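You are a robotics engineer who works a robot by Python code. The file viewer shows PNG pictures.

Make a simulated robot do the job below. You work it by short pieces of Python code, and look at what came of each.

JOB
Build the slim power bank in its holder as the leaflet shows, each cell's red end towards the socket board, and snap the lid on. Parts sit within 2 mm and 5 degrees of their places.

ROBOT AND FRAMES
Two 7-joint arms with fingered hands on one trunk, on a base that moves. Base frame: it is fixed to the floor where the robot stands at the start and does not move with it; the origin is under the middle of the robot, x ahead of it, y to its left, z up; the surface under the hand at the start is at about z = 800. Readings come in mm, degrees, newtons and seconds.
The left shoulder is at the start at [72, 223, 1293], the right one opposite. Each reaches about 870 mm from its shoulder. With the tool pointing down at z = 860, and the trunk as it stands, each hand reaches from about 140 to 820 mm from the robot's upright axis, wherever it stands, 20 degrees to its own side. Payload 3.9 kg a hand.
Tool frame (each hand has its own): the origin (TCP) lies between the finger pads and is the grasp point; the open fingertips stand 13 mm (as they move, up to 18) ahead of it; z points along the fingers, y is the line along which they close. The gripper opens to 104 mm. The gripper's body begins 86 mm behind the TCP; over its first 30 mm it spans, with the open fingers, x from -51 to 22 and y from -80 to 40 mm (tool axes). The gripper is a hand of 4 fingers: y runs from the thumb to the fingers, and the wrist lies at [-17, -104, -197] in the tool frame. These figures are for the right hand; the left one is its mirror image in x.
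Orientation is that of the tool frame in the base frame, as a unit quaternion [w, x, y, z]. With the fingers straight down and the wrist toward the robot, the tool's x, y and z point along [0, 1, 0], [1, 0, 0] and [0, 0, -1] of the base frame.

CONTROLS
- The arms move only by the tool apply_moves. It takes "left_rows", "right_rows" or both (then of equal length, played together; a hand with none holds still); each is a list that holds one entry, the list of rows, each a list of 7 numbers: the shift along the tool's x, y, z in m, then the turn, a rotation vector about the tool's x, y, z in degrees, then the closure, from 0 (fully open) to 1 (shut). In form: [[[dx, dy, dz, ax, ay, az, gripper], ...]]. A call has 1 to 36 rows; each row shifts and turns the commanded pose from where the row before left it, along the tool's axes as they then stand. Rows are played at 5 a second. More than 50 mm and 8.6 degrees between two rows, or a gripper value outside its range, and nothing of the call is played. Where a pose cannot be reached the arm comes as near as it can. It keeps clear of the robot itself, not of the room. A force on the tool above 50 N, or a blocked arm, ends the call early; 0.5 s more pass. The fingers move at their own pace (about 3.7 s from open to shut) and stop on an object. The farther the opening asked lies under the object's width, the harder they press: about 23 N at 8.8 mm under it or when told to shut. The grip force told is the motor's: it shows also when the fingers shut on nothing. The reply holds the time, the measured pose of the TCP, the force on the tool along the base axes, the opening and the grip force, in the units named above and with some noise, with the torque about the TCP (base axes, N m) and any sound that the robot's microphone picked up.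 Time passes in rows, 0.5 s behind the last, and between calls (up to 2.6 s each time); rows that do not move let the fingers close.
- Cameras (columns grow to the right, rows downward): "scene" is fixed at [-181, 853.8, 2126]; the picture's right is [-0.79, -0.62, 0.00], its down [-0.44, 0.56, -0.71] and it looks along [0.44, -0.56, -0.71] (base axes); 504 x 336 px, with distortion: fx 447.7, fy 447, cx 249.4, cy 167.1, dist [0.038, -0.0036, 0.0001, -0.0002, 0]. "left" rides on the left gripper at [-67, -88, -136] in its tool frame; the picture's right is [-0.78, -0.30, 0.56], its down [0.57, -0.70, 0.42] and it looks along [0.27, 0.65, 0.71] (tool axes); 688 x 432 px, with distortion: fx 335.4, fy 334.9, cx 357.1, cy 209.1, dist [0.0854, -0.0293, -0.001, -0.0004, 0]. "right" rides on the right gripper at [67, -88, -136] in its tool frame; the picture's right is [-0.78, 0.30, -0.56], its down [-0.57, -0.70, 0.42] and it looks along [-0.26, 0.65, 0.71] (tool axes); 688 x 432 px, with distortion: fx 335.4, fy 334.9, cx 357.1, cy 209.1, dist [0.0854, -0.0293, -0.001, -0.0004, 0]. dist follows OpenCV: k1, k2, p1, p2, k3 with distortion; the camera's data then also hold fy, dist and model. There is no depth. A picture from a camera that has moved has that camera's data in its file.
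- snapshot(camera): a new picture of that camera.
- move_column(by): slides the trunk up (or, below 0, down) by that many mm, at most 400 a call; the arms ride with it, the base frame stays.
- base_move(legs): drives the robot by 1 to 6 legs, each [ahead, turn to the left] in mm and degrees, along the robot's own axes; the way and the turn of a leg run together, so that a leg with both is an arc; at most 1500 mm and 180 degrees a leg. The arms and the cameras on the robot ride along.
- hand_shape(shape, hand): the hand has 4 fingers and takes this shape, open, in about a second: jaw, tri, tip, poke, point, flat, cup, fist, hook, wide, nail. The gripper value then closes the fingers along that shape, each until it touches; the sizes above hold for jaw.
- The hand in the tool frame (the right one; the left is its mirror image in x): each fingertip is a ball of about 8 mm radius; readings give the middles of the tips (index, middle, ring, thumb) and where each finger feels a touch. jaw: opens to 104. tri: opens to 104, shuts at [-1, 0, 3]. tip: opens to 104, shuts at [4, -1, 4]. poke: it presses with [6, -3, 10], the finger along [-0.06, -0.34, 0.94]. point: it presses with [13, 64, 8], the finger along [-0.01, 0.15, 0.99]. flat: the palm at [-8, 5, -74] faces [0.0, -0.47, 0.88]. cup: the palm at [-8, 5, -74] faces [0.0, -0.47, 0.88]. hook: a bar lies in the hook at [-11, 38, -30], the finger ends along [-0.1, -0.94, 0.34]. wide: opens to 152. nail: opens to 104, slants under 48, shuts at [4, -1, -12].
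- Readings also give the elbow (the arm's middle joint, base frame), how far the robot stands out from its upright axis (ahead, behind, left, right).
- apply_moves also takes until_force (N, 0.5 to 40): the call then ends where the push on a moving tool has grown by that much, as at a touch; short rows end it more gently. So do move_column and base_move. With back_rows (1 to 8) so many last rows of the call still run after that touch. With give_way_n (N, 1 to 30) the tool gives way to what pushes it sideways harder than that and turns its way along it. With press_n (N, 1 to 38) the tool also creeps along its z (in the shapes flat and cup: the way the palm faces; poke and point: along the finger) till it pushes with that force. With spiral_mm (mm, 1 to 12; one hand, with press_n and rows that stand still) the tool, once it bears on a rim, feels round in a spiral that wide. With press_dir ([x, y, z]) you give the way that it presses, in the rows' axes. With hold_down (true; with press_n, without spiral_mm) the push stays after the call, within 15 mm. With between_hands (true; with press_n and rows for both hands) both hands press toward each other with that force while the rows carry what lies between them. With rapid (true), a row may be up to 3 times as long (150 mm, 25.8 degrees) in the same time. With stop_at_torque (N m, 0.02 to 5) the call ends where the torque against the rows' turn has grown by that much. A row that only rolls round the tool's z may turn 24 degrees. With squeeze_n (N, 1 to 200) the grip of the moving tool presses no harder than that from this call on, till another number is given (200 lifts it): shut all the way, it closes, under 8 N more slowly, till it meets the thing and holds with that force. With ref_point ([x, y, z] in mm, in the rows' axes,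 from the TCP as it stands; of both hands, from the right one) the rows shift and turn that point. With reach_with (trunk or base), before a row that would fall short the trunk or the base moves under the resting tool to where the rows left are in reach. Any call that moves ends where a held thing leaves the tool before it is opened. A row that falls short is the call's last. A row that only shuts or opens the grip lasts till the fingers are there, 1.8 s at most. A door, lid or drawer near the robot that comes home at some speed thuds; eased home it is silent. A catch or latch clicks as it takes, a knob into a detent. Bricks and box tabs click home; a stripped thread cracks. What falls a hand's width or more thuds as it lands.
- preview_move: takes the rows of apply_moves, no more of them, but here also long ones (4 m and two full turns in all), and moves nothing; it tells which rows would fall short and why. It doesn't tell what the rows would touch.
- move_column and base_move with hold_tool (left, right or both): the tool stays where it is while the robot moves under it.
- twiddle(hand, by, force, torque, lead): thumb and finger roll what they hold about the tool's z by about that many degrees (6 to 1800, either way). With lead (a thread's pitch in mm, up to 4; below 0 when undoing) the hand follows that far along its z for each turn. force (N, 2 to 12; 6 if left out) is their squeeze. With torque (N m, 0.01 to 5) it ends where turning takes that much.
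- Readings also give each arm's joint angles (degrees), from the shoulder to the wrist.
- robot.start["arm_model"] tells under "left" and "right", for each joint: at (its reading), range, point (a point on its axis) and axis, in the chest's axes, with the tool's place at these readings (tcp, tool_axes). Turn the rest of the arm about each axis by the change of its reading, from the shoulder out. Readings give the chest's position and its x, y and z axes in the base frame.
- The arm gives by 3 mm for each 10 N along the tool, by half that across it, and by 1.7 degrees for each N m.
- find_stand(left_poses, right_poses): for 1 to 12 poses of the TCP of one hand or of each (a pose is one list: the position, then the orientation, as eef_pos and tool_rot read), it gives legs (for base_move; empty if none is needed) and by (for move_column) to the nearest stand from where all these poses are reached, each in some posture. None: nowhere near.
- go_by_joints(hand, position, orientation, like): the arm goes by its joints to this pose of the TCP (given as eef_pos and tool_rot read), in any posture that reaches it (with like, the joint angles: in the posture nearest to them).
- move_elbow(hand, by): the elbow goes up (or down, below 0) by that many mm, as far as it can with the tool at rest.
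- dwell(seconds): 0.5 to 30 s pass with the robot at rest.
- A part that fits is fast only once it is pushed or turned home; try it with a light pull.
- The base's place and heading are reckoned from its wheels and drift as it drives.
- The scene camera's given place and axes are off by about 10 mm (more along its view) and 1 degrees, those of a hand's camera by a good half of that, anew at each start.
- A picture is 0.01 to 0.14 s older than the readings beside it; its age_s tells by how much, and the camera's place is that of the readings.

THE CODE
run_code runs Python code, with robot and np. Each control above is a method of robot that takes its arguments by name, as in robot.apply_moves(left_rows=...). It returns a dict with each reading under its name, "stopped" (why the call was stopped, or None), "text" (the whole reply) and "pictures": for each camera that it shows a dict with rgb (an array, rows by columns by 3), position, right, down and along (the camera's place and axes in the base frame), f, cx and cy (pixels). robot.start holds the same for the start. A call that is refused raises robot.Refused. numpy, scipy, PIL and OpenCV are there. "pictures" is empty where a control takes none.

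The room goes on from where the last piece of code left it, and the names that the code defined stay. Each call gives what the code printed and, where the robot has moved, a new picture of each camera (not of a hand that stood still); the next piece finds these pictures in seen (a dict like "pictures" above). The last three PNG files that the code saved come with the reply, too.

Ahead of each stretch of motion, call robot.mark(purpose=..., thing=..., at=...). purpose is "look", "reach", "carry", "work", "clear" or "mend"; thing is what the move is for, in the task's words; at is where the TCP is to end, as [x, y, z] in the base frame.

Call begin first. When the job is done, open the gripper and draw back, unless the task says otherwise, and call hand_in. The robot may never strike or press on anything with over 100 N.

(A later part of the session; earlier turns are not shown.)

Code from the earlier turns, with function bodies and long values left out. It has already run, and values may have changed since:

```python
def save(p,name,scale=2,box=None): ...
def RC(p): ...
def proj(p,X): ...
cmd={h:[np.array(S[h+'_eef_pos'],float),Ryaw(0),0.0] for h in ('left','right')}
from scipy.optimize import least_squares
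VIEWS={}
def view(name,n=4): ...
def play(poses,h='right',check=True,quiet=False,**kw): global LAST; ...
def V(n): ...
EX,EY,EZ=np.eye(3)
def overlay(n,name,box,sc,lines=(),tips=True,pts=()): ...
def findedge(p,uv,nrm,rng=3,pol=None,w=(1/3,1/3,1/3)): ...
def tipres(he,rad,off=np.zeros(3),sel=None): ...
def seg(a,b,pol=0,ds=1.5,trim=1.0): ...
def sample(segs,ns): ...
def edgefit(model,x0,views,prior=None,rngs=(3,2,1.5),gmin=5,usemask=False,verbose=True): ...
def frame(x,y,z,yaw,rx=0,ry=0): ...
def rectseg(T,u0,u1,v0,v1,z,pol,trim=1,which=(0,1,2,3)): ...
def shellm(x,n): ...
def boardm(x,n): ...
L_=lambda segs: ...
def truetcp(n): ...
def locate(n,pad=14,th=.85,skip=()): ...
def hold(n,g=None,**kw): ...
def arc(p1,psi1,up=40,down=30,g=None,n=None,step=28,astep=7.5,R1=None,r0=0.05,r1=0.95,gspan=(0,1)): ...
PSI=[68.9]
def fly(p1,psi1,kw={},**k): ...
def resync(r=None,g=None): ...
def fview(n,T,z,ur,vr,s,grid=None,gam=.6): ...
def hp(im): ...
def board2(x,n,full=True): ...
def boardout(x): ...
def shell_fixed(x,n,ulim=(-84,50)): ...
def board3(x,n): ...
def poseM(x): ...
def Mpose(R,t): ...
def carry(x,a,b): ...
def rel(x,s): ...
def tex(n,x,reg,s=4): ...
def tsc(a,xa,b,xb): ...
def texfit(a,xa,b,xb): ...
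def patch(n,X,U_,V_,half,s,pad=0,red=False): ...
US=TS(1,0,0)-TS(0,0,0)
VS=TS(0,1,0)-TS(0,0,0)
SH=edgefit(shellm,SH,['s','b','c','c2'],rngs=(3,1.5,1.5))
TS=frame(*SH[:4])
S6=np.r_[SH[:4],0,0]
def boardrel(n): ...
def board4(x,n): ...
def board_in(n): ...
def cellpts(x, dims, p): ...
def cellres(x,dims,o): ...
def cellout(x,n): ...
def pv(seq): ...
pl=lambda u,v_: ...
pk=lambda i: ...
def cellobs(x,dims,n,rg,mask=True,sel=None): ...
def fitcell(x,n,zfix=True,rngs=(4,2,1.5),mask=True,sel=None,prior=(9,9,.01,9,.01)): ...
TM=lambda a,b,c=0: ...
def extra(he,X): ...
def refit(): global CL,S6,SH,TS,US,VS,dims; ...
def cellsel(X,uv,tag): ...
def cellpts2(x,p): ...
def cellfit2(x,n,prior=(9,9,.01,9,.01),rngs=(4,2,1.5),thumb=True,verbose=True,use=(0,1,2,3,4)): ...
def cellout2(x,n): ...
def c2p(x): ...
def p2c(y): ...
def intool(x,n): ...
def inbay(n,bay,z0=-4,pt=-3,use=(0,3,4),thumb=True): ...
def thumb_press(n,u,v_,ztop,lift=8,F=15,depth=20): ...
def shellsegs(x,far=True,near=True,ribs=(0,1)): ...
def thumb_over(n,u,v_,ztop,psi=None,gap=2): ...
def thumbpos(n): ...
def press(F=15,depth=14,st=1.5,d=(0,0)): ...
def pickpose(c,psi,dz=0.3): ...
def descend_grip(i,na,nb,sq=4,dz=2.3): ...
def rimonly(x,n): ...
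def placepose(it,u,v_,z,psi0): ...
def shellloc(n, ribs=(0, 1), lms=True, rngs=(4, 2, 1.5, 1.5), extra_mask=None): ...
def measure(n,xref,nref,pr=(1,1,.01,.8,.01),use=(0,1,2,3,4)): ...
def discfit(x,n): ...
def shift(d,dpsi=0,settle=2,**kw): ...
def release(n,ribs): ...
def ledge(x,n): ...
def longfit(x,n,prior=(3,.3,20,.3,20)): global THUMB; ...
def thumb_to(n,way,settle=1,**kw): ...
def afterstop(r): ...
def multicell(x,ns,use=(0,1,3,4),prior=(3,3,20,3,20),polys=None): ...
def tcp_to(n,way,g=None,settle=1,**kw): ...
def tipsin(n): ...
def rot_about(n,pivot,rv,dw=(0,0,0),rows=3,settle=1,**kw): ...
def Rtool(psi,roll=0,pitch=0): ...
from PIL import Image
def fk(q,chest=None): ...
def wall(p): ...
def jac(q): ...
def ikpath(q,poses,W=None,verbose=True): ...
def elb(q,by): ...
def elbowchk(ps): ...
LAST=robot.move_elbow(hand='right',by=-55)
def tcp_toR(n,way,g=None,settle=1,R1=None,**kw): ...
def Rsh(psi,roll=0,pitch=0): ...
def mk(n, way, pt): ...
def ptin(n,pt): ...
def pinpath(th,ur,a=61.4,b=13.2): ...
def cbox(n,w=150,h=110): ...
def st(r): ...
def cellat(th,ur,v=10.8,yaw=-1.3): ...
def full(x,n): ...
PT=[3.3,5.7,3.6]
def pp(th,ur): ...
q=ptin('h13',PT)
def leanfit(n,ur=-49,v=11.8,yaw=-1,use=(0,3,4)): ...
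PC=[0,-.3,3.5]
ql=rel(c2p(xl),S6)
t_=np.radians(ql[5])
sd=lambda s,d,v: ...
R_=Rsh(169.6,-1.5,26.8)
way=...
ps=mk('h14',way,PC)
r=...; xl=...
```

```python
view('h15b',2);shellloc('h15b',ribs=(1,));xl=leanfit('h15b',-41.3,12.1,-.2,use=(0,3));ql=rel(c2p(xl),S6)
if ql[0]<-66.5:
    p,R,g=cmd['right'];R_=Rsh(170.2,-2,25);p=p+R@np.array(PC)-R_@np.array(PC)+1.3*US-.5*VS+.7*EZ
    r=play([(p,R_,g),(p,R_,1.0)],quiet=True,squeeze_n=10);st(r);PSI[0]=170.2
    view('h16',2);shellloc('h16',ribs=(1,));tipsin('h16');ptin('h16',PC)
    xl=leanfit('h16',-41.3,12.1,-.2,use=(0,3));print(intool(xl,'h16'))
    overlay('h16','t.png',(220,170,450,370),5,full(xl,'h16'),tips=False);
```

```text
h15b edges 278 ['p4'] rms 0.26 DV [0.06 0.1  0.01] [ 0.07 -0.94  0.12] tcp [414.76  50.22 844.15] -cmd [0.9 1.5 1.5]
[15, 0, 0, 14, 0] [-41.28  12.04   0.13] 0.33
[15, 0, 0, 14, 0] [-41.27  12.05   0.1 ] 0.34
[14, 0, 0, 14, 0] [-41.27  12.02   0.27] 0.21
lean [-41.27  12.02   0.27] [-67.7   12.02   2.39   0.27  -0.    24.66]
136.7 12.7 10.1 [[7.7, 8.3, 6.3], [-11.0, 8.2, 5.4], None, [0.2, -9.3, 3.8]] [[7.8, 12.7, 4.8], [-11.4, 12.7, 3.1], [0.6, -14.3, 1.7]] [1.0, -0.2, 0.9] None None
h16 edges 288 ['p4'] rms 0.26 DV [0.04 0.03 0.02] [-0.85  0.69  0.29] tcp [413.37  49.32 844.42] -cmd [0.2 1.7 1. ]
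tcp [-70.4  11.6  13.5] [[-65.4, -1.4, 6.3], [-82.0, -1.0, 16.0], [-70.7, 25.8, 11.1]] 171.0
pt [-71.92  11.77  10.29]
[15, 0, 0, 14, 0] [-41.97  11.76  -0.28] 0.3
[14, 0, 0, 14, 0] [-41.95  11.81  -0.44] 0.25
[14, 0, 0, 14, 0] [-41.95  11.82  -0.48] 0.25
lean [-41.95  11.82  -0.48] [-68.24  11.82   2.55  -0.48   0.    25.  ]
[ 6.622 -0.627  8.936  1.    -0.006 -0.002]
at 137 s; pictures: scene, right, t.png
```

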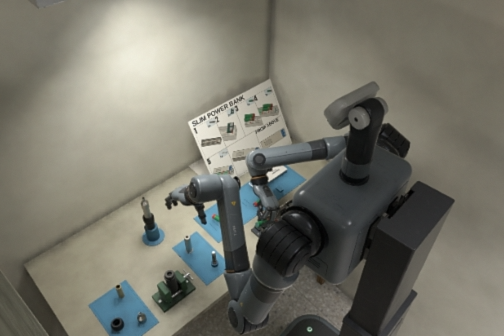

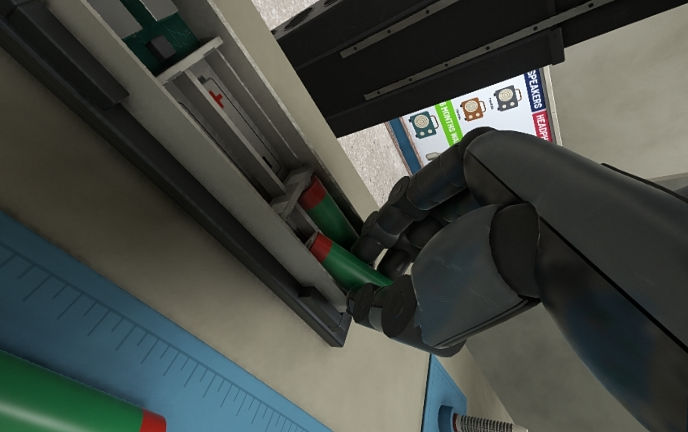

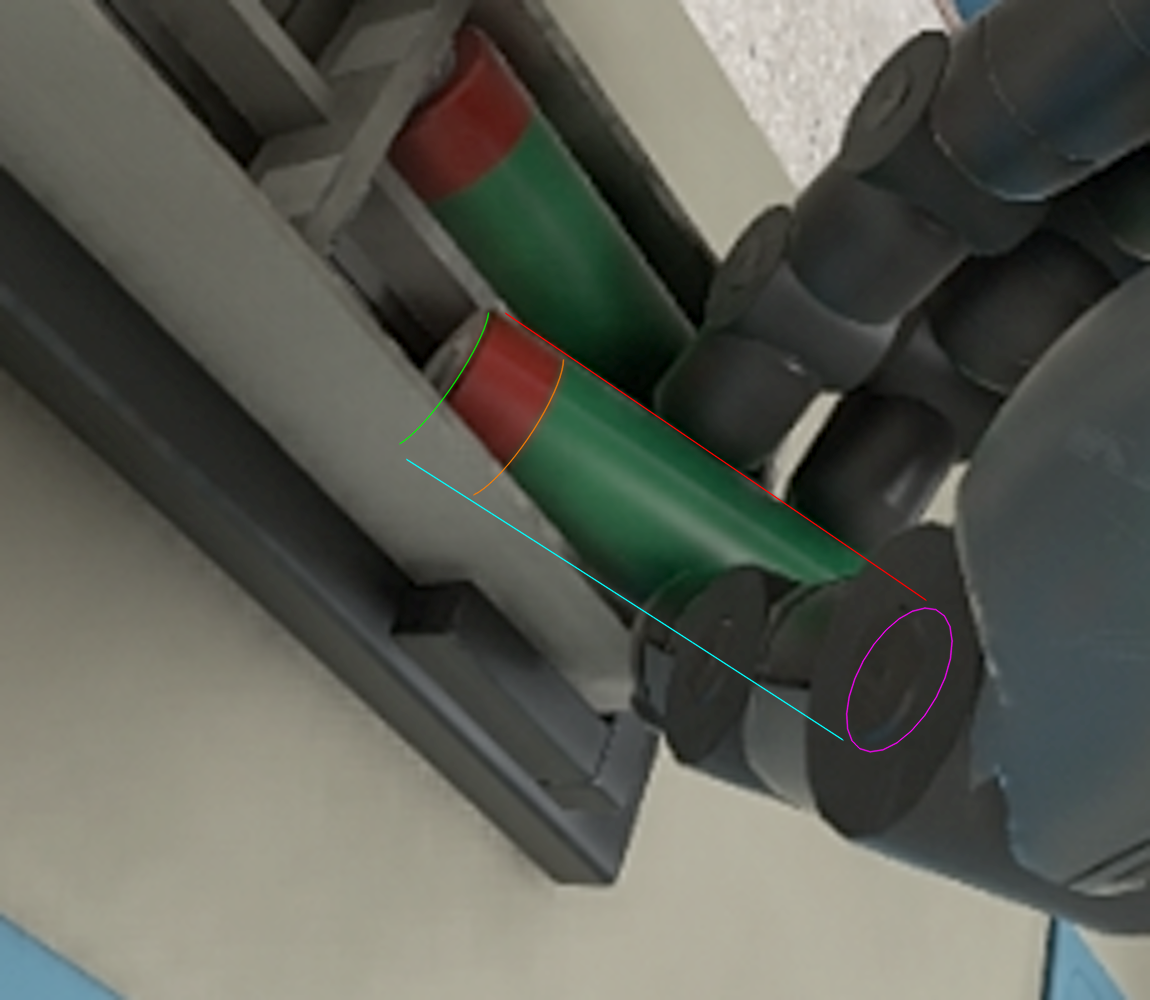

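```python
it=intool(xl,'h16');CC=it[:3]
robot.mark(purpose='mend',thing='cell (level it over the far bay)',at=TS(-55,11.5,16).tolist())
way=[((-68,11.8,3.8),Rsh(170.2,-2,24.5),1.),((-67.3,11.7,5.3),Rsh(170.2,-1.5,23),1.)]
r=play(mk('h16',way,CC),quiet=True);st(r);view('h17',1)
tz=[t[2] for t in (r.get('right_touch') or []) if t]
if len(tz)==3 and np.mean(tz)<6.6 and not r['stopped']:
    way=[((-65,11.6,7),Rsh(170.3,0,19),1.),((-60,11.5,8.5),Rsh(170.4,2,13),1.),((-54,11.5,9),Rsh(170.6,4,7),1.),((-49.6,11.5,9),Rsh(170.7,5,2),1.),((-48.6,11.5,7.5),Rsh(170.7,5,-.5),1.),((-48.6,11.5,6),Rsh(170.7,5,-1.5),1.)]
    ps=mk('h16',way,CC);r=play(ps+ps[-1:],quiet=True);st(r);PSI[0]=170.7
    view('h18',2);shellloc('h18',ribs=(1,));tipsin('h18');ptin('h18',CC)
    x,q=measure('h18',xl,'h16',pr=(1,1,1,1,1),use=(0,3,4));print(intool(x,'h18'))
    overlay('h18','t.png',(220,170,450,370),5,full(x,'h18'),tips=False);
else: save(VIEWS['h17'],'t.png',5,(220,170,450,370))
```

```text
137.5 12.7 10.1 [[8.0, 7.6, 6.4], [-11.4, 8.0, 5.5], None, [-0.6, -8.0, 5.2]] [[7.8, 12.7, 4.8], [-11.4, 12.7, 3.1], [0.6, -14.3, 1.7]] [-0.4, 0.1, -0.7] None None
139.2 12.7 9.8 [[7.7, 6.2, 5.8], [-11.3, 8.4, 4.6], None, [0.5, -8.2, 4.6]] [[7.8, 12.7, 4.8], [-11.4, 12.7, 3.1], [0.6, -14.3, 1.7]] [-0.7, 0.6, -0.5] None None
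h18 edges 404 ['p3', 'p4', 'n3', 'n4'] rms 0.26 DV [ 0.01 -0.05 -0.03] [-0.67  1.06  0.13] tcp [408.78  34.67 845.09] -cmd [-0.6  1.6  0.4]
tcp [-55.2   9.4  14.1] [[-47.3, -2.9, 8.5], [-66.6, -2.9, 9.7], [-54.6, 23.8, 13.7]] 170.7
pt [-48.37  10.76   5.48]
cell [410.25  26.79 837.94 -97.97   1.6 ] [(30, 0.27), (0, None), (0, None), (20, -0.01), (18, 0.24)]
carried [-48.37  10.76   5.48   0.07  -0.    -1.75] fitted [-47.7   12.12   6.98   1.22   0.    -1.6 ]
[ 7.329 -2.11   7.57   1.    -0.026  0.002]
at 139 s; pictures: scene, right, t.png
```

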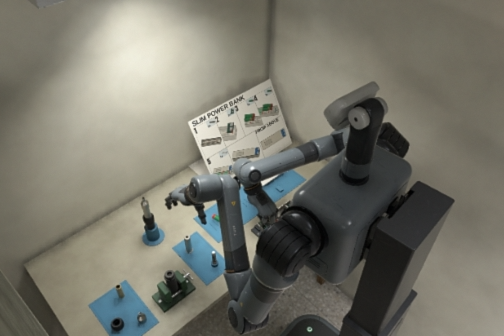

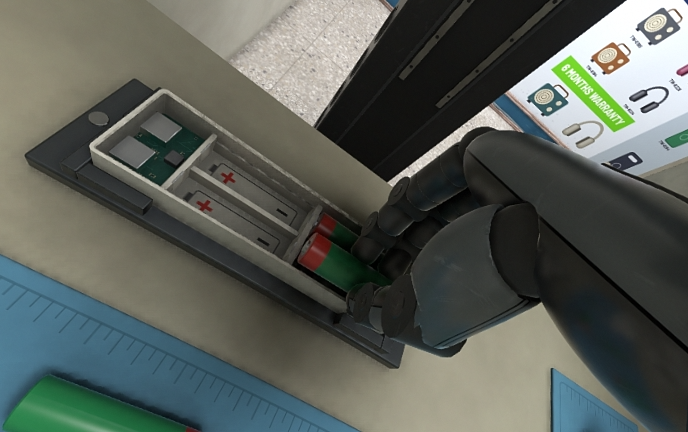

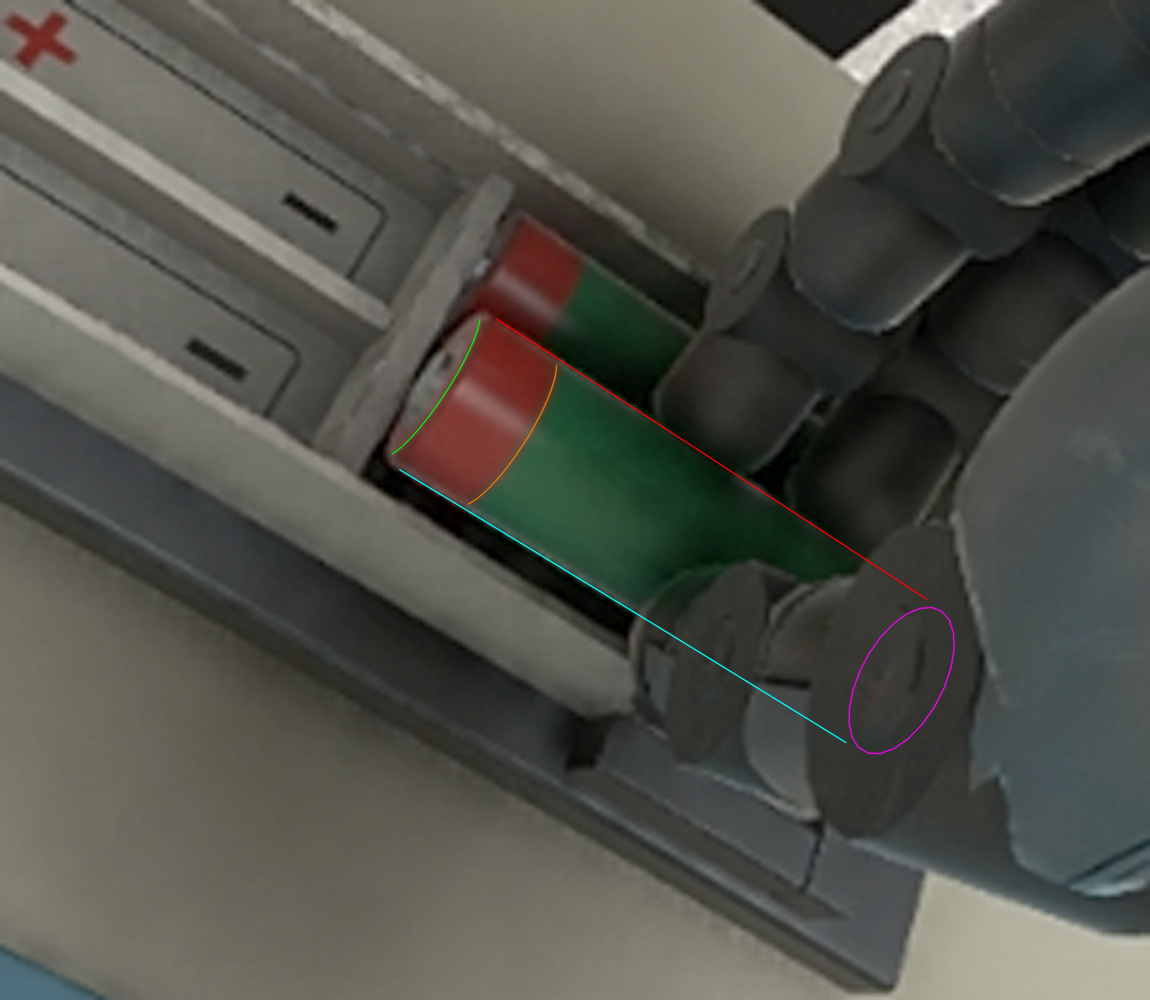

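```python
x18,q=measure('h18',xl,'h16',pr=(1,1,.01,1,.01),use=(0,3,4));it=intool(x18,'h18');print(it);CC=it[:3]
xs=cellfit2(np.r_[TS(-49.3,-11.15,-10.6),SH[3],0],'c2v',prior=(.1,2,.01,.01,.01),use=(3,),verbose=False);print('seated',rel(c2p(xs),S6).round(2))
psi=170.7-q[3];R_=Rsh(psi,5,-3)
robot.mark(purpose='carry',thing='cell (into the far bay)',at=TS(-56.5,10,10).tolist())
ps=mk('h18',[((-48.5,11.5,4.2),R_,1.),((-48.5,11.5,2.7),R_,1.)],CC)
r=play(ps+ps[-1:]*2,quiet=True);st(r);print(r.get('right_mean force'));PSI[0]=psi
view('h19',2);shellloc('h19',ribs=(1,));tipsin('h19');x,q=measure('h19',x18,'h18',use=(0,3,4))
if r['right_mean force'][2]<1.5:
    r=shift([-50.6-q[0],0,0],settle=3);st(r)
    view('h20',2);shellloc('h20',ribs=(1,));tipsin('h20');x,q=measure('h20',x18,'h18',use=(0,3,4))
    overlay('h20','t.png',(220,170,450,370),5,full(x,'h20'),tips=False);
```

```text
cell [409.63  27.28 836.43 -97.88   1.75] [(28, 0.48), (0, None), (0, None), (20, -0.02), (19, 0.31)]
carried [-48.37  10.76   5.48   0.07  -0.    -1.75] fitted [-48.08  11.43   5.48   1.31   0.    -1.75]
[ 6.903 -1.297  9.001  1.    -0.027 -0.   ]
seated [-49.76 -11.24 -10.6   -0.    -0.    -0.  ]
140.1 12.9 10.3 [[8.7, 7.4, 5.4], [-11.2, 7.1, 4.5], None, [0.5, -8.4, 5.3]] [[8.0, 12.0, 3.3], [-11.4, 12.7, 3.1], [0.2, -15.8, 2.0]] [0.4, 0.3, -0.2] None None
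[0.49, -0.49, -0.42]
h19 edges 414 ['p3', 'p4', 'n3', 'n4'] rms 0.26 DV [-0.05  0.   -0.05] [-0.12 -0.35  0.52] tcp [409.27  35.61 842.32] -cmd [-0.4  2.   0.6]
tcp [-56.2   9.7  11.4] [[-48.3, -2.1, 7.5], [-67.7, -2.4, 6.6], [-55.7, 25.7, 10.8]] 169.8
cell [410.03  28.03 833.84 -99.08   3.13] [(29, 0.19), (0, None), (0, None), (20, -0.0), (19, 0.8)]
carried [-48.85  11.67   2.88   0.35   0.    -3.13] fitted [-48.9   11.7    2.88   0.11  -0.    -3.13]
t 141.0 F [-0.36, -0.48, -0.04] w 12.9 [[8.2, 6.5, 5.8], [-11.1, 7.3, 4.9], None, [-0.2, -8.9, 4.7]] None None
141.0 12.9 10.5 [[8.2, 6.5, 5.8], [-11.1, 7.3, 4.9], None, [-0.2, -8.9, 4.7]] [[8.0, 12.0, 3.3], [-11.4, 12.7, 3.1], [0.2, -15.8, 2.0]] [0.4, -0.3, 0.2] None None
h20 edges 408 ['p3', 'p4', 'n3', 'n4'] rms 0.25 DV [-0.    0.03 -0.05] [-0.1  -0.28  0.02] tcp [409.71  36.24 842.04] -cmd [-0.2  0.9  0.3]
tcp [-56.9  10.1  11.1] [[-49.0, -1.8, 7.2], [-68.4, -2.1, 6.3], [-56.4, 26.0, 10.5]] 169.8
cell [410.57  28.6  833.55 -99.13   3.12] [(29, 0.3), (0, None), (0, None), (20, 0.01), (19, 0.64)]
carried [-49.54  11.99   2.6    0.32  -0.    -3.12] fitted [-49.54  12.15   2.6    0.06   0.    -3.12]
at 141 s; pictures: scene, t.png
```

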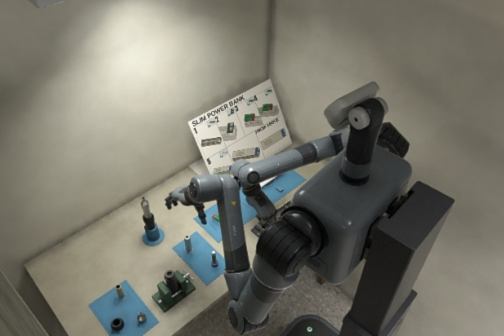

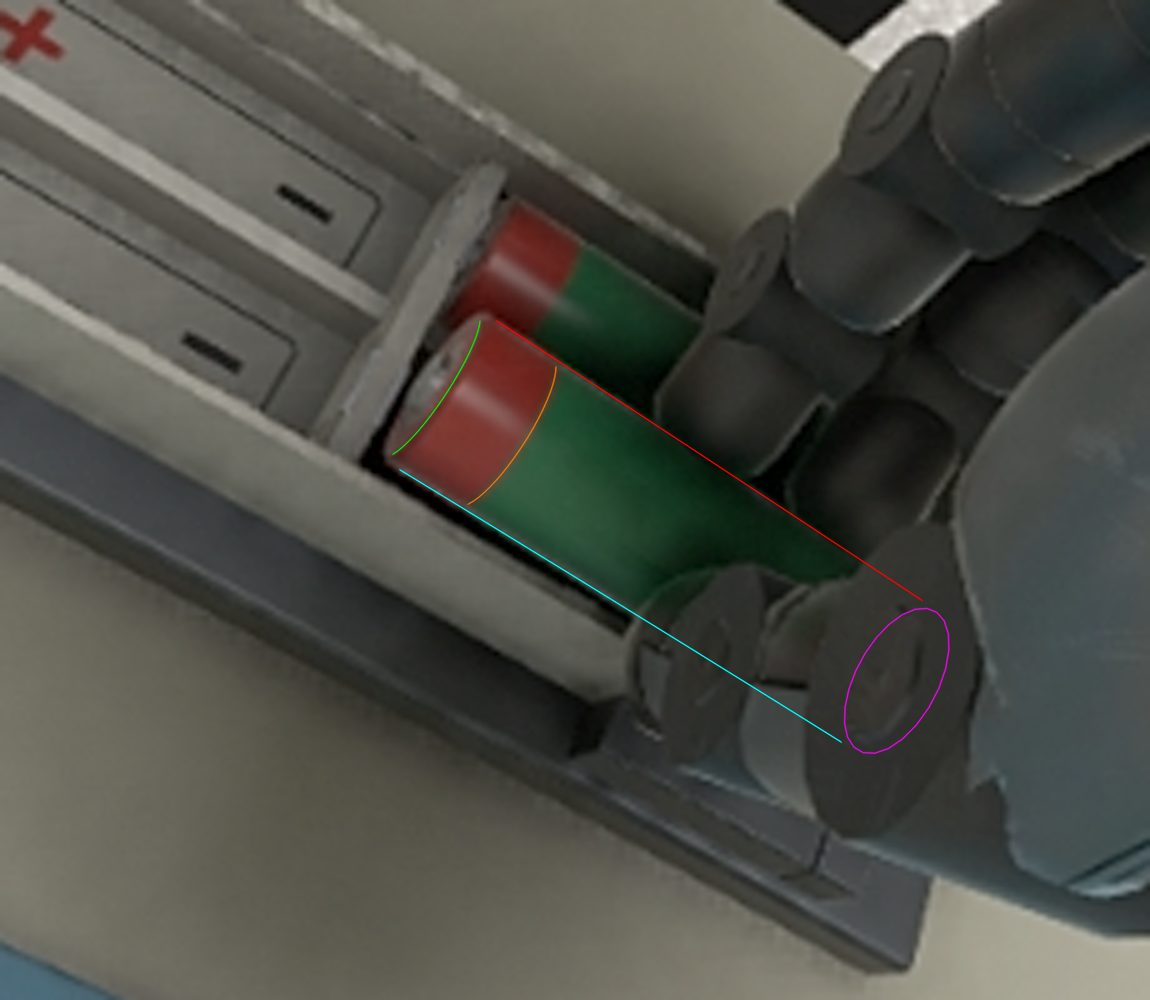

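```python
r=shift([-1.6,-.3,-.2],settle=3);st(r)
view('h21',2);shellloc('h21',ribs=(1,));tipsin('h21');x,q=measure('h21',x18,'h18',use=(0,3,4))
```

```text
t 141.9 F [-0.58, -2.16, -0.07] w 12.9 [[8.1, 7.0, 5.6], [-11.9, 7.1, 5.0], None, [0.5, -9.3, 4.7]] None None
141.9 12.9 9.9 [[8.1, 7.0, 5.6], [-11.9, 7.1, 5.0], None, [0.5, -9.3, 4.7]] [[8.0, 12.0, 3.3], [-11.4, 12.7, 3.1], [0.2, -15.8, 2.0]] [-0.7, -3.0, 0.5] None None
h21 edges 410 ['p3', 'p4', 'n3', 'n4'] rms 0.25 DV [-0.03  0.04 -0.03] [-0.91 -0.64 -0.08] tcp [409.5   36.83 841.6 ] -cmd [-0.4 -0.1  0.1]
tcp [-57.5   9.8  10.6] [[-49.5, -2.1, 6.8], [-68.9, -2.4, 5.9], [-56.9, 25.7, 10.0]] 169.8
cell [410.19  28.78 833.12 -99.38   3.19] [(29, 0.22), (0, None), (0, None), (20, -0.0), (19, 0.78)]
carried [-50.09  11.67   2.16   0.32   0.    -3.19] fitted [-49.66  11.75   2.16  -0.18  -0.    -3.19]
at 142 s; pictures: scene
```

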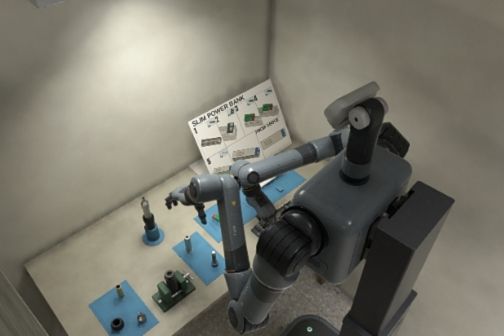

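```python
r=rot_about('h21',TS(-82,11.5,-6),2.5*VS,dw=-.3*EZ,rows=2,settle=3,quiet=True);st(r);print(r.get('right_mean force'))
view('h22',2);shellloc('h22',ribs=(1,));tipsin('h22');x,q=measure('h22',x18,'h18',use=(0,3,4))
overlay('h22','t.png',(220,170,450,370),5,full(x,'h22'),tips=False);
```

```text
143.0 12.0 5.3 [[7.3, 5.5, 5.9], [-10.8, 11.5, 6.3], None, [1.0, -10.0, 7.1]] [[8.0, 12.0, 3.3], [-11.4, 12.7, 3.1], [-0.2, -16.0, 2.7]] [-0.6, -2.2, 2.6] None None
[-0.23, -2.46, 2.55]
h22 edges 400 ['p3', 'p4', 'n3', 'n4'] rms 0.26 DV [-0.07 -0.03 -0.04] [-0.68 -0.33  0.53] tcp [409.47  37.07 839.42] -cmd [-0.3  0.8 -0.7]
tcp [-57.7   9.7   8.5] [[-50.0, -2.2, 4.2], [-69.4, -2.4, 4.1], [-57.5, 25.9, 7.2]] 169.3
cell [411.14  28.66 830.63 -98.91   0.68] [(29, -0.02), (0, None), (0, None), (20, -0.02), (19, -0.05)]
carried [-50.69  11.61  -0.32   0.03   0.    -0.68] fitted [-49.69  12.71  -0.32   0.28   0.    -0.68]
at 143 s; pictures: scene, t.png
```

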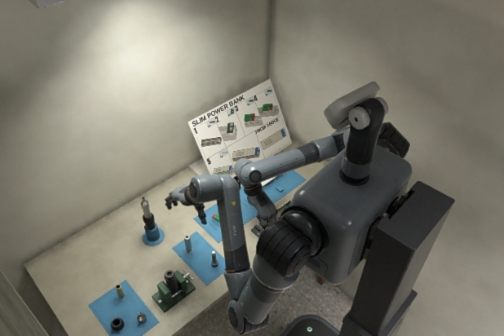

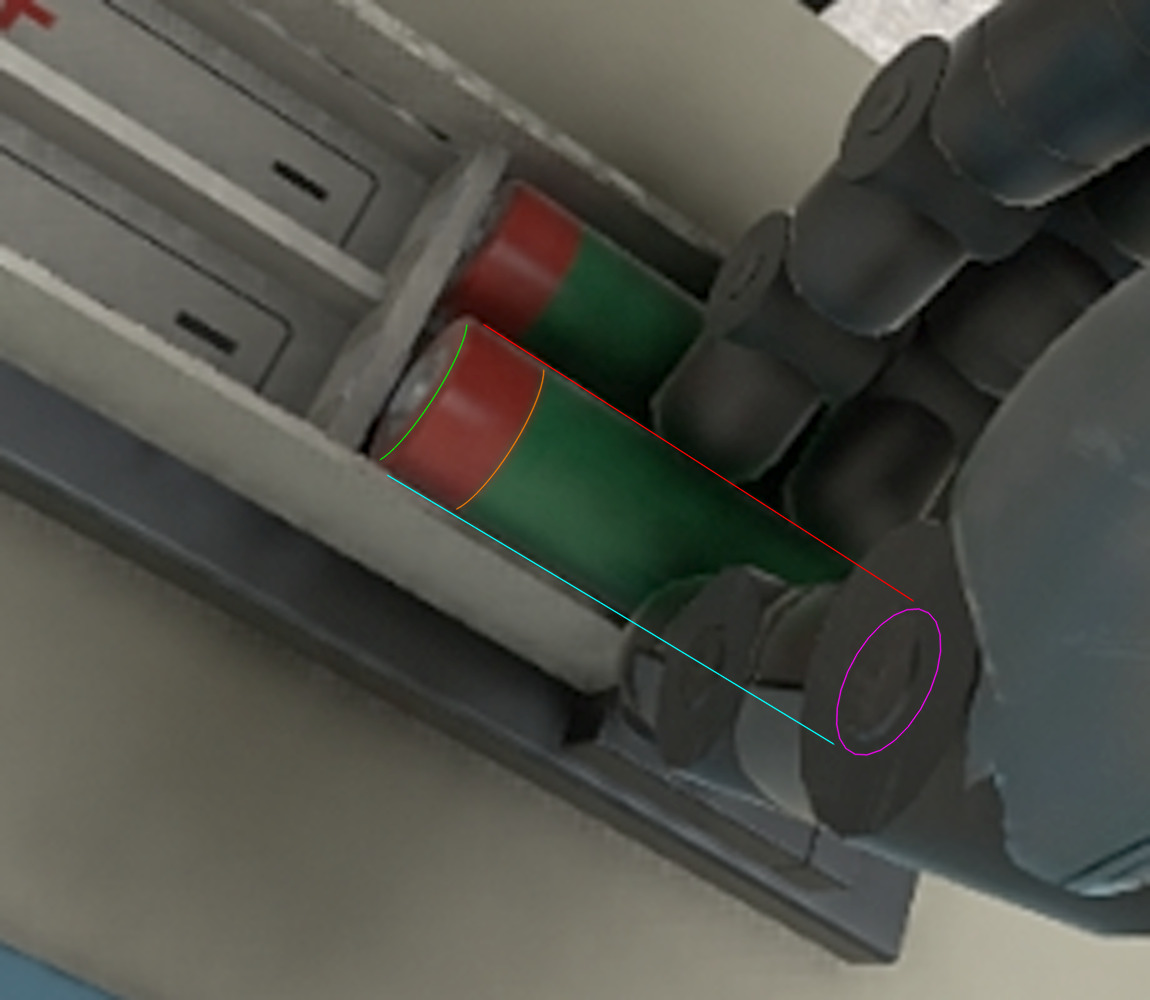

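```python
robot.mark(purpose='clear',thing='cell',at=TS(-48,28,22).tolist())
p,R,g=cmd['right'];psi=SH[3]+270
FM=[-1.3,19.3,3.8]
R_=Rsh(psi,4,0)
ps=[(p,R,.84)]+mk('h22',[((-59,-5,10),R,.8),((-56,-1,16),R_,.79),((-51,7,18),R_,.79),((-49.5,10,17),R_,.79)],FM)
r=play(ps,quiet=True);st(r);PSI[0]=psi
view('h23',2);shellloc('h23',ribs=(1,));tipsin('h23')
x=inbay('h23',(-49.4,11.15),z0=-8,pt=0,use=(0,3))
overlay('h23','t.png',(220,170,450,370),5,full(x,'h23'),tips=False);
```

```text
144.6 22.6 0.1 None [[7.6, 18.2, 3.8], [-11.5, 18.9, 4.2], [-0.2, -19.7, 2.0]] [-0.6, 0.2, -0.2] None None
h23 edges 377 ['p3', 'p4', 'n3', 'n4'] rms 0.27 DV [-0.04  0.04 -0.04] [ 0.38 -0.62  0.55] tcp [427.01  24.59 856.24] -cmd [-0.2  0.8  2.5]
tcp [-48.2  29.   25.3] [[-40.7, 11.1, 20.3], [-59.8, 10.5, 19.9], [-48.3, 48.8, 24.6]] 170.5
cell [409.5   28.52 824.21 -99.25   4.88] [(23, -0.0), (0, None), (0, None), (17, 0.08), (0, None)]
in shell [-49.29  11.1   -6.74  -0.06   0.    -4.88]
at 145 s; pictures: scene, right, t.png
```

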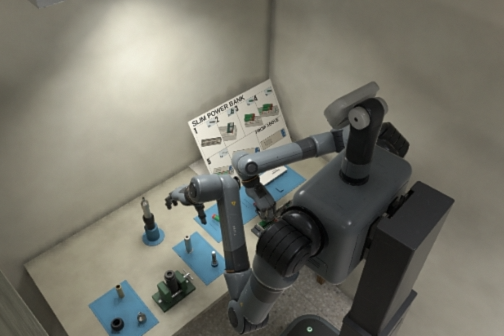

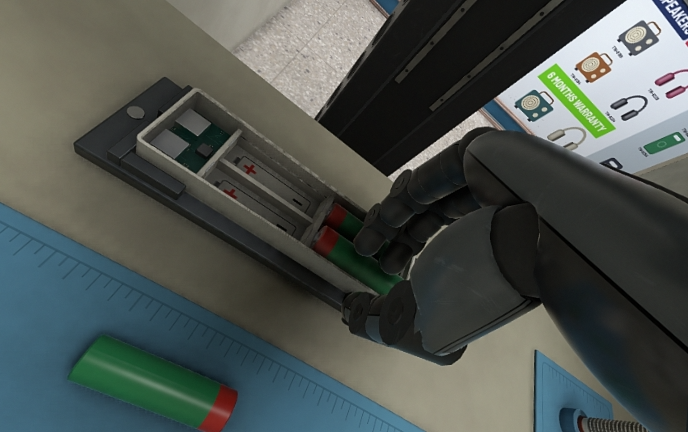

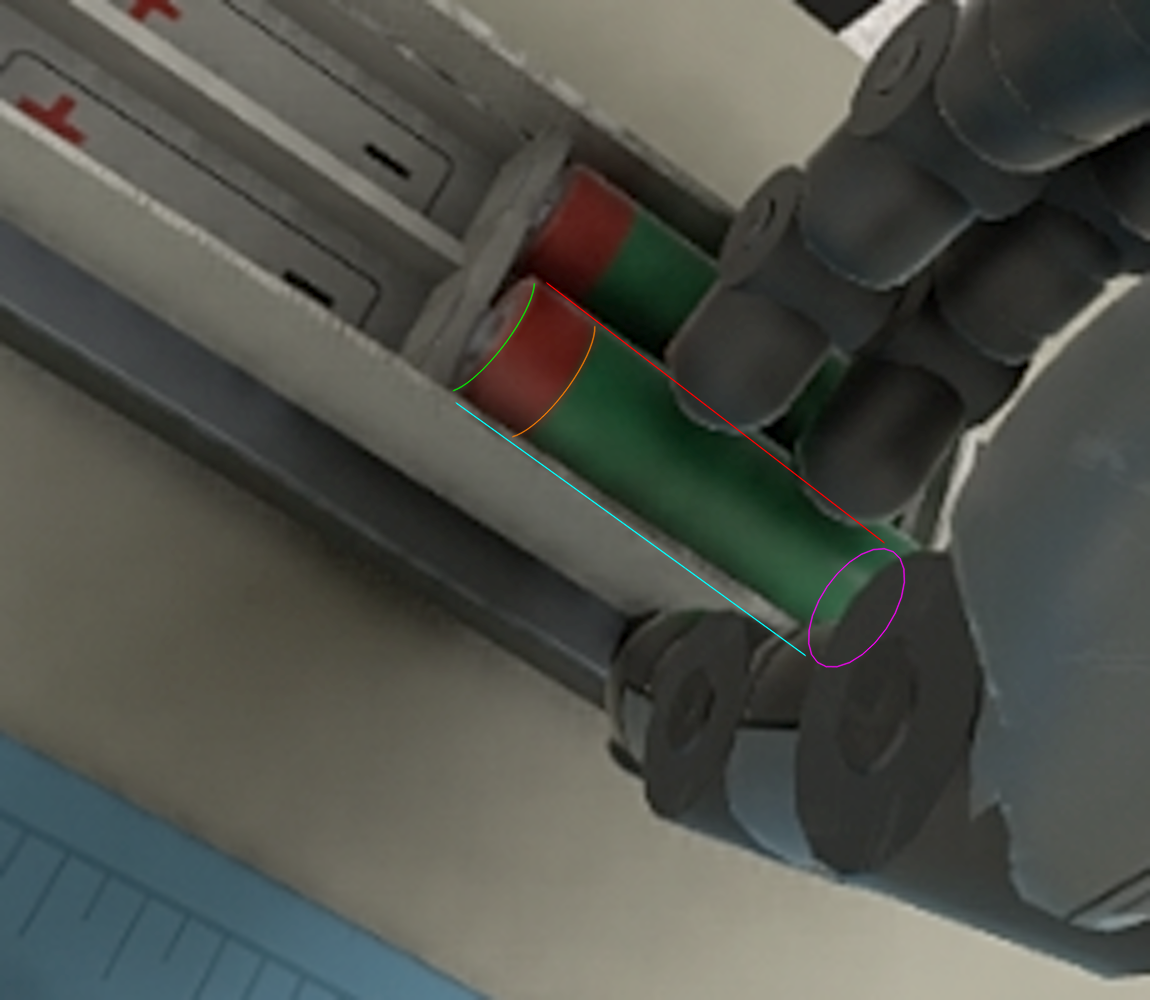

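```python
robot.mark(purpose='work',thing='cell (press home)',at=TS(-41,29,11).tolist())
ps=mk('h23',[((-45,10.4,18.5),R_,.79),((-43,10.3,15.5),R_,.79)],FM);play(ps,quiet=True)
r=press(F=18,depth=19.5)
view('h24',2);shellloc('h24',ribs=(1,));tipsin('h24')
x=inbay('h24',(-49.4,11.15),z0=-10,pt=0,use=(0,3))
overlay('h24','t.png',(220,170,450,370),5,full(x,'h24'),tips=False);
```

```text
t: 147.6
right_eef_pos: [426.5, 15.9, 848.1]
right_tool_rot: [0.022, -0.648, 0.761, -0.023]
right_wrist_force: [1.0, -0.3, 4.0]
right_ft_torque: [0.05, 0.02, 0.0]
right_width: 22.1
right_gripper_force: 0.0
right_shape: tri
right_fingertips: [[8.8, 18.9, 4.6], [-10.7, 18.6, 3.7], [-30.4, -7.5, -54.8], [-0.2, -19.7, 2.0]]
right_touch: [-, [-16.2, 17.1, 12.3], -, -]
right_joint angles: [38.8, 37.5, -60.2, 100.8, 83.1, -99.1, -110.3]
right_elbow: [281.7, -233.3, 1119.6]
right joints allow a turn about the tool's z of: [190.0, -150.0]
robot x, y, heading: [34.6, 141.0, -3.9]
chest position: [36.9, 139.9, 1291.6]
stops so far: 1
stopped in row 9 (right hand): the force on the tool changed by as much as was asked; the commanded pose now lies on the row's line, as far along as the tool got
h24 edges 367 ['p3', 'p4', 'n4'] rms 0.35 DV [-0.01  0.02 -0.  ] [0.91 0.14 0.74] tcp [427.36  17.6  848.21] -cmd [0.9 0.3 0.1]
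tcp [-41.4  30.5  17.3] [[-32.6, 11.9, 11.5], [-52.1, 12.1, 12.5], [-41.6, 50.3, 16.5]] 170.9
cell [409.5   28.55 819.67 -99.27   3.03] [(12, 0.07), (0, None), (0, None), (14, 0.07), (0, None)]
in shell [-49.32  11.11 -11.29  -0.07   0.    -3.03]
at 148 s; pictures: scene, right, t.png
```

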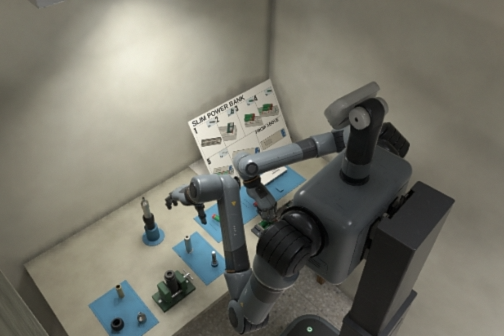

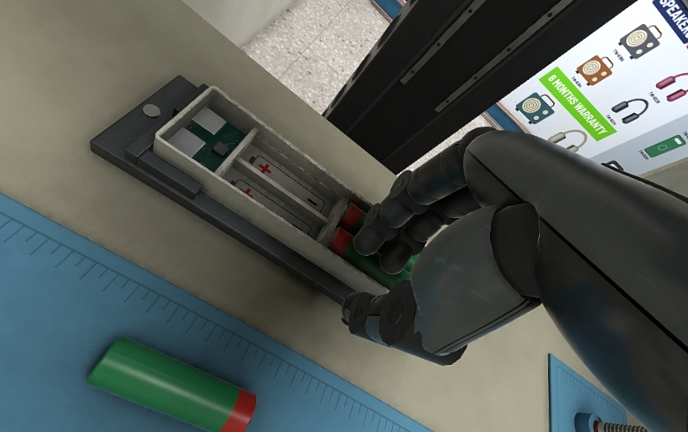

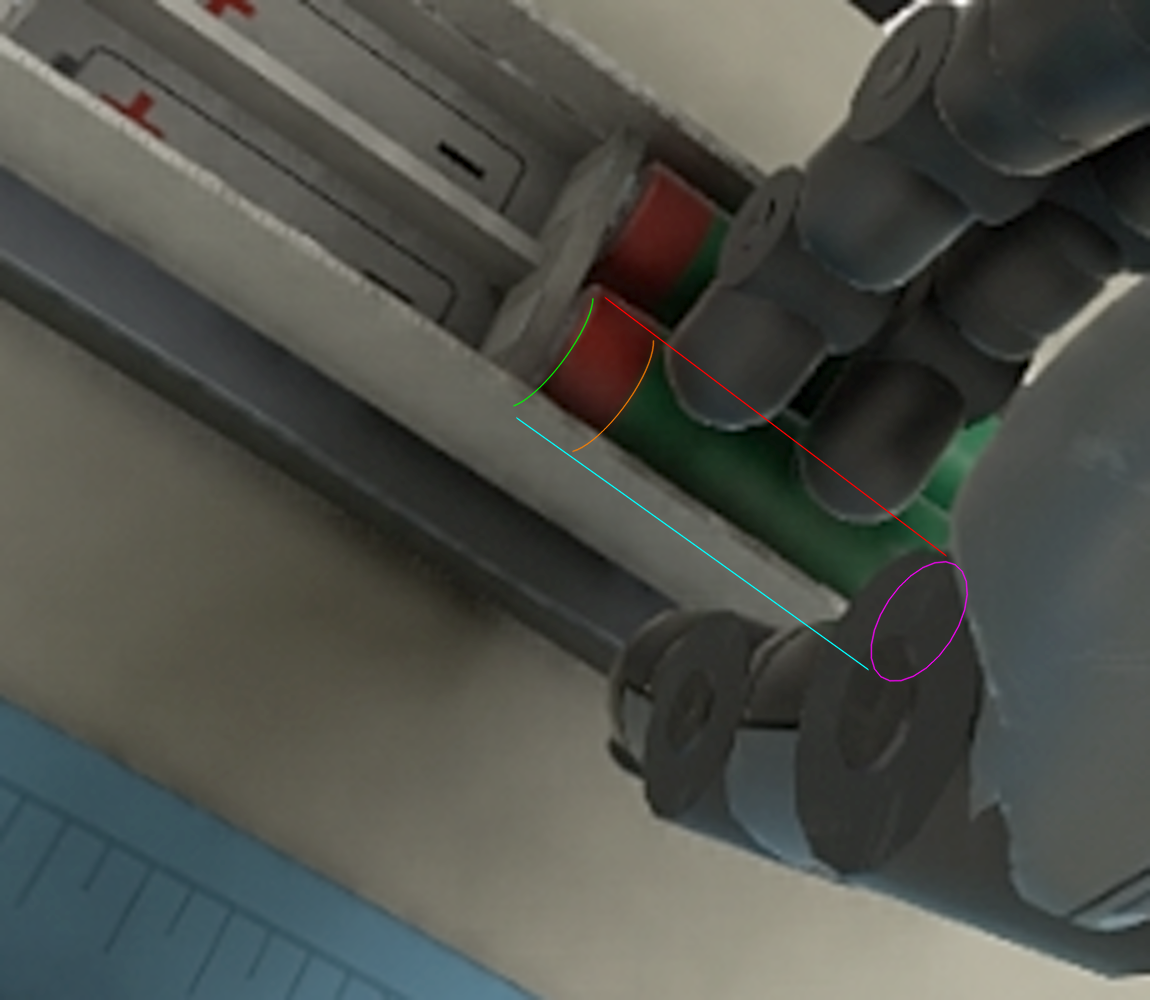

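```python
x=inbay('h24',(-49.4,11.15),z0=-6.5,pt=-7,use=(0,3))
ps=mk('h24',[((-43,10.5,15),R_,.79),((-50,10,19),R_,.79),((-58,9.8,19.5),R_,.79),((-60,9.8,17),R_,.79)],FM)
robot.mark(purpose='work',thing='cell (press home)',at=TS(-59,29,11).tolist())
play(ps,quiet=True);view('h25',2)
r=press(F=20,depth=19.5)
view('h26',2)
ims=[]
for n,z0,pt in (('h25',-6.5,-7),('h26',-10,0)):
    shellloc(n,ribs=(1,));tipsin(n)
    x=inbay(n,(-49.4,11.15),z0=z0,pt=pt,use=(0,3))
    ims.append(overlay(n,None,(250,180,430,340),4,full(x,n),tips=False))
Image.fromarray(np.hstack(ims)).save('t.png')
```

```text
cell [409.53  28.58 825.21 -99.18  -4.12] [(14, 0.08), (0, None), (0, None), (15, 0.02), (0, None)]
in shell [-49.35  11.13  -5.75   0.01  -0.     4.12]
t: 151.7
right_eef_pos: [426.5, 34.9, 844.2]
right_tool_rot: [0.018, -0.648, 0.761, -0.024]
right_wrist_force: [0.5, -0.8, 3.6]
right_ft_torque: [-0.01, 0.02, 0.01]
right_width: 22.8
right_gripper_force: 0.0
right_shape: tri
right_fingertips: [[8.1, 18.8, 4.0], [-10.6, 19.8, 3.4], [-30.4, -7.5, -54.8], [-0.2, -19.7, 2.0]]
right_touch: [[13.0, 19.9, 13.3], [-12.0, 17.0, 12.8], -, -]
right_joint angles: [39.7, 34.5, -61.2, 98.6, 82.4, -98.8, -109.1]
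right_elbow: [286.0, -216.0, 1114.0]
right joints allow a turn about the tool's z of: [180.0, -150.0]
robot x, y, heading: [34.6, 141.0, -3.9]
chest position: [35.7, 140.4, 1293.2]
heard: snap
stops so far: 1
stopped in row 12 (right hand): the force on the tool changed by as much as was asked; the commanded pose now lies on the row's line, as far along as the tool got
h25 edges 384 ['p3', 'p4', 'n3', 'n4'] rms 0.31 DV [ 0.05  0.08 -0.04] [ 1.3  -0.51  0.04] tcp [428.95  35.86 851.75] -cmd [ 1.4  1.2 -1.2]
tcp [-59.6  29.1  20.8] [[-51.5, 10.7, 15.6], [-70.3, 10.8, 15.8], [-59.9, 48.9, 20.1]] 170.9
cell [409.61  28.71 824.83 -99.14  -3.2 ] [(25, 0.03), (0, None), (0, None), (16, -0.0), (0, None)]
in shell [-49.49  11.19  -6.13   0.05   0.     3.2 ]
h26 edges 391 ['p3', 'p4', 'n4'] rms 0.35 DV [-0.02  0.02  0.04] [ 0.63 -0.23  0.43] tcp [429.03  36.32 844.38] -cmd [1.4 1.6 0.2]
tcp [-60.1  29.1  13.4] [[-52.0, 10.6, 8.3], [-70.7, 9.6, 8.8], [-60.3, 48.9, 12.7]] 170.8
cell [409.71  28.86 821.   -98.99   1.46] [(20, -0.01), (0, None), (0, None), (15, -0.06), (0, None)]
in shell [-49.66  11.25  -9.95   0.2   -0.    -1.46]
at 152 s; pictures: scene, right, t.png
```

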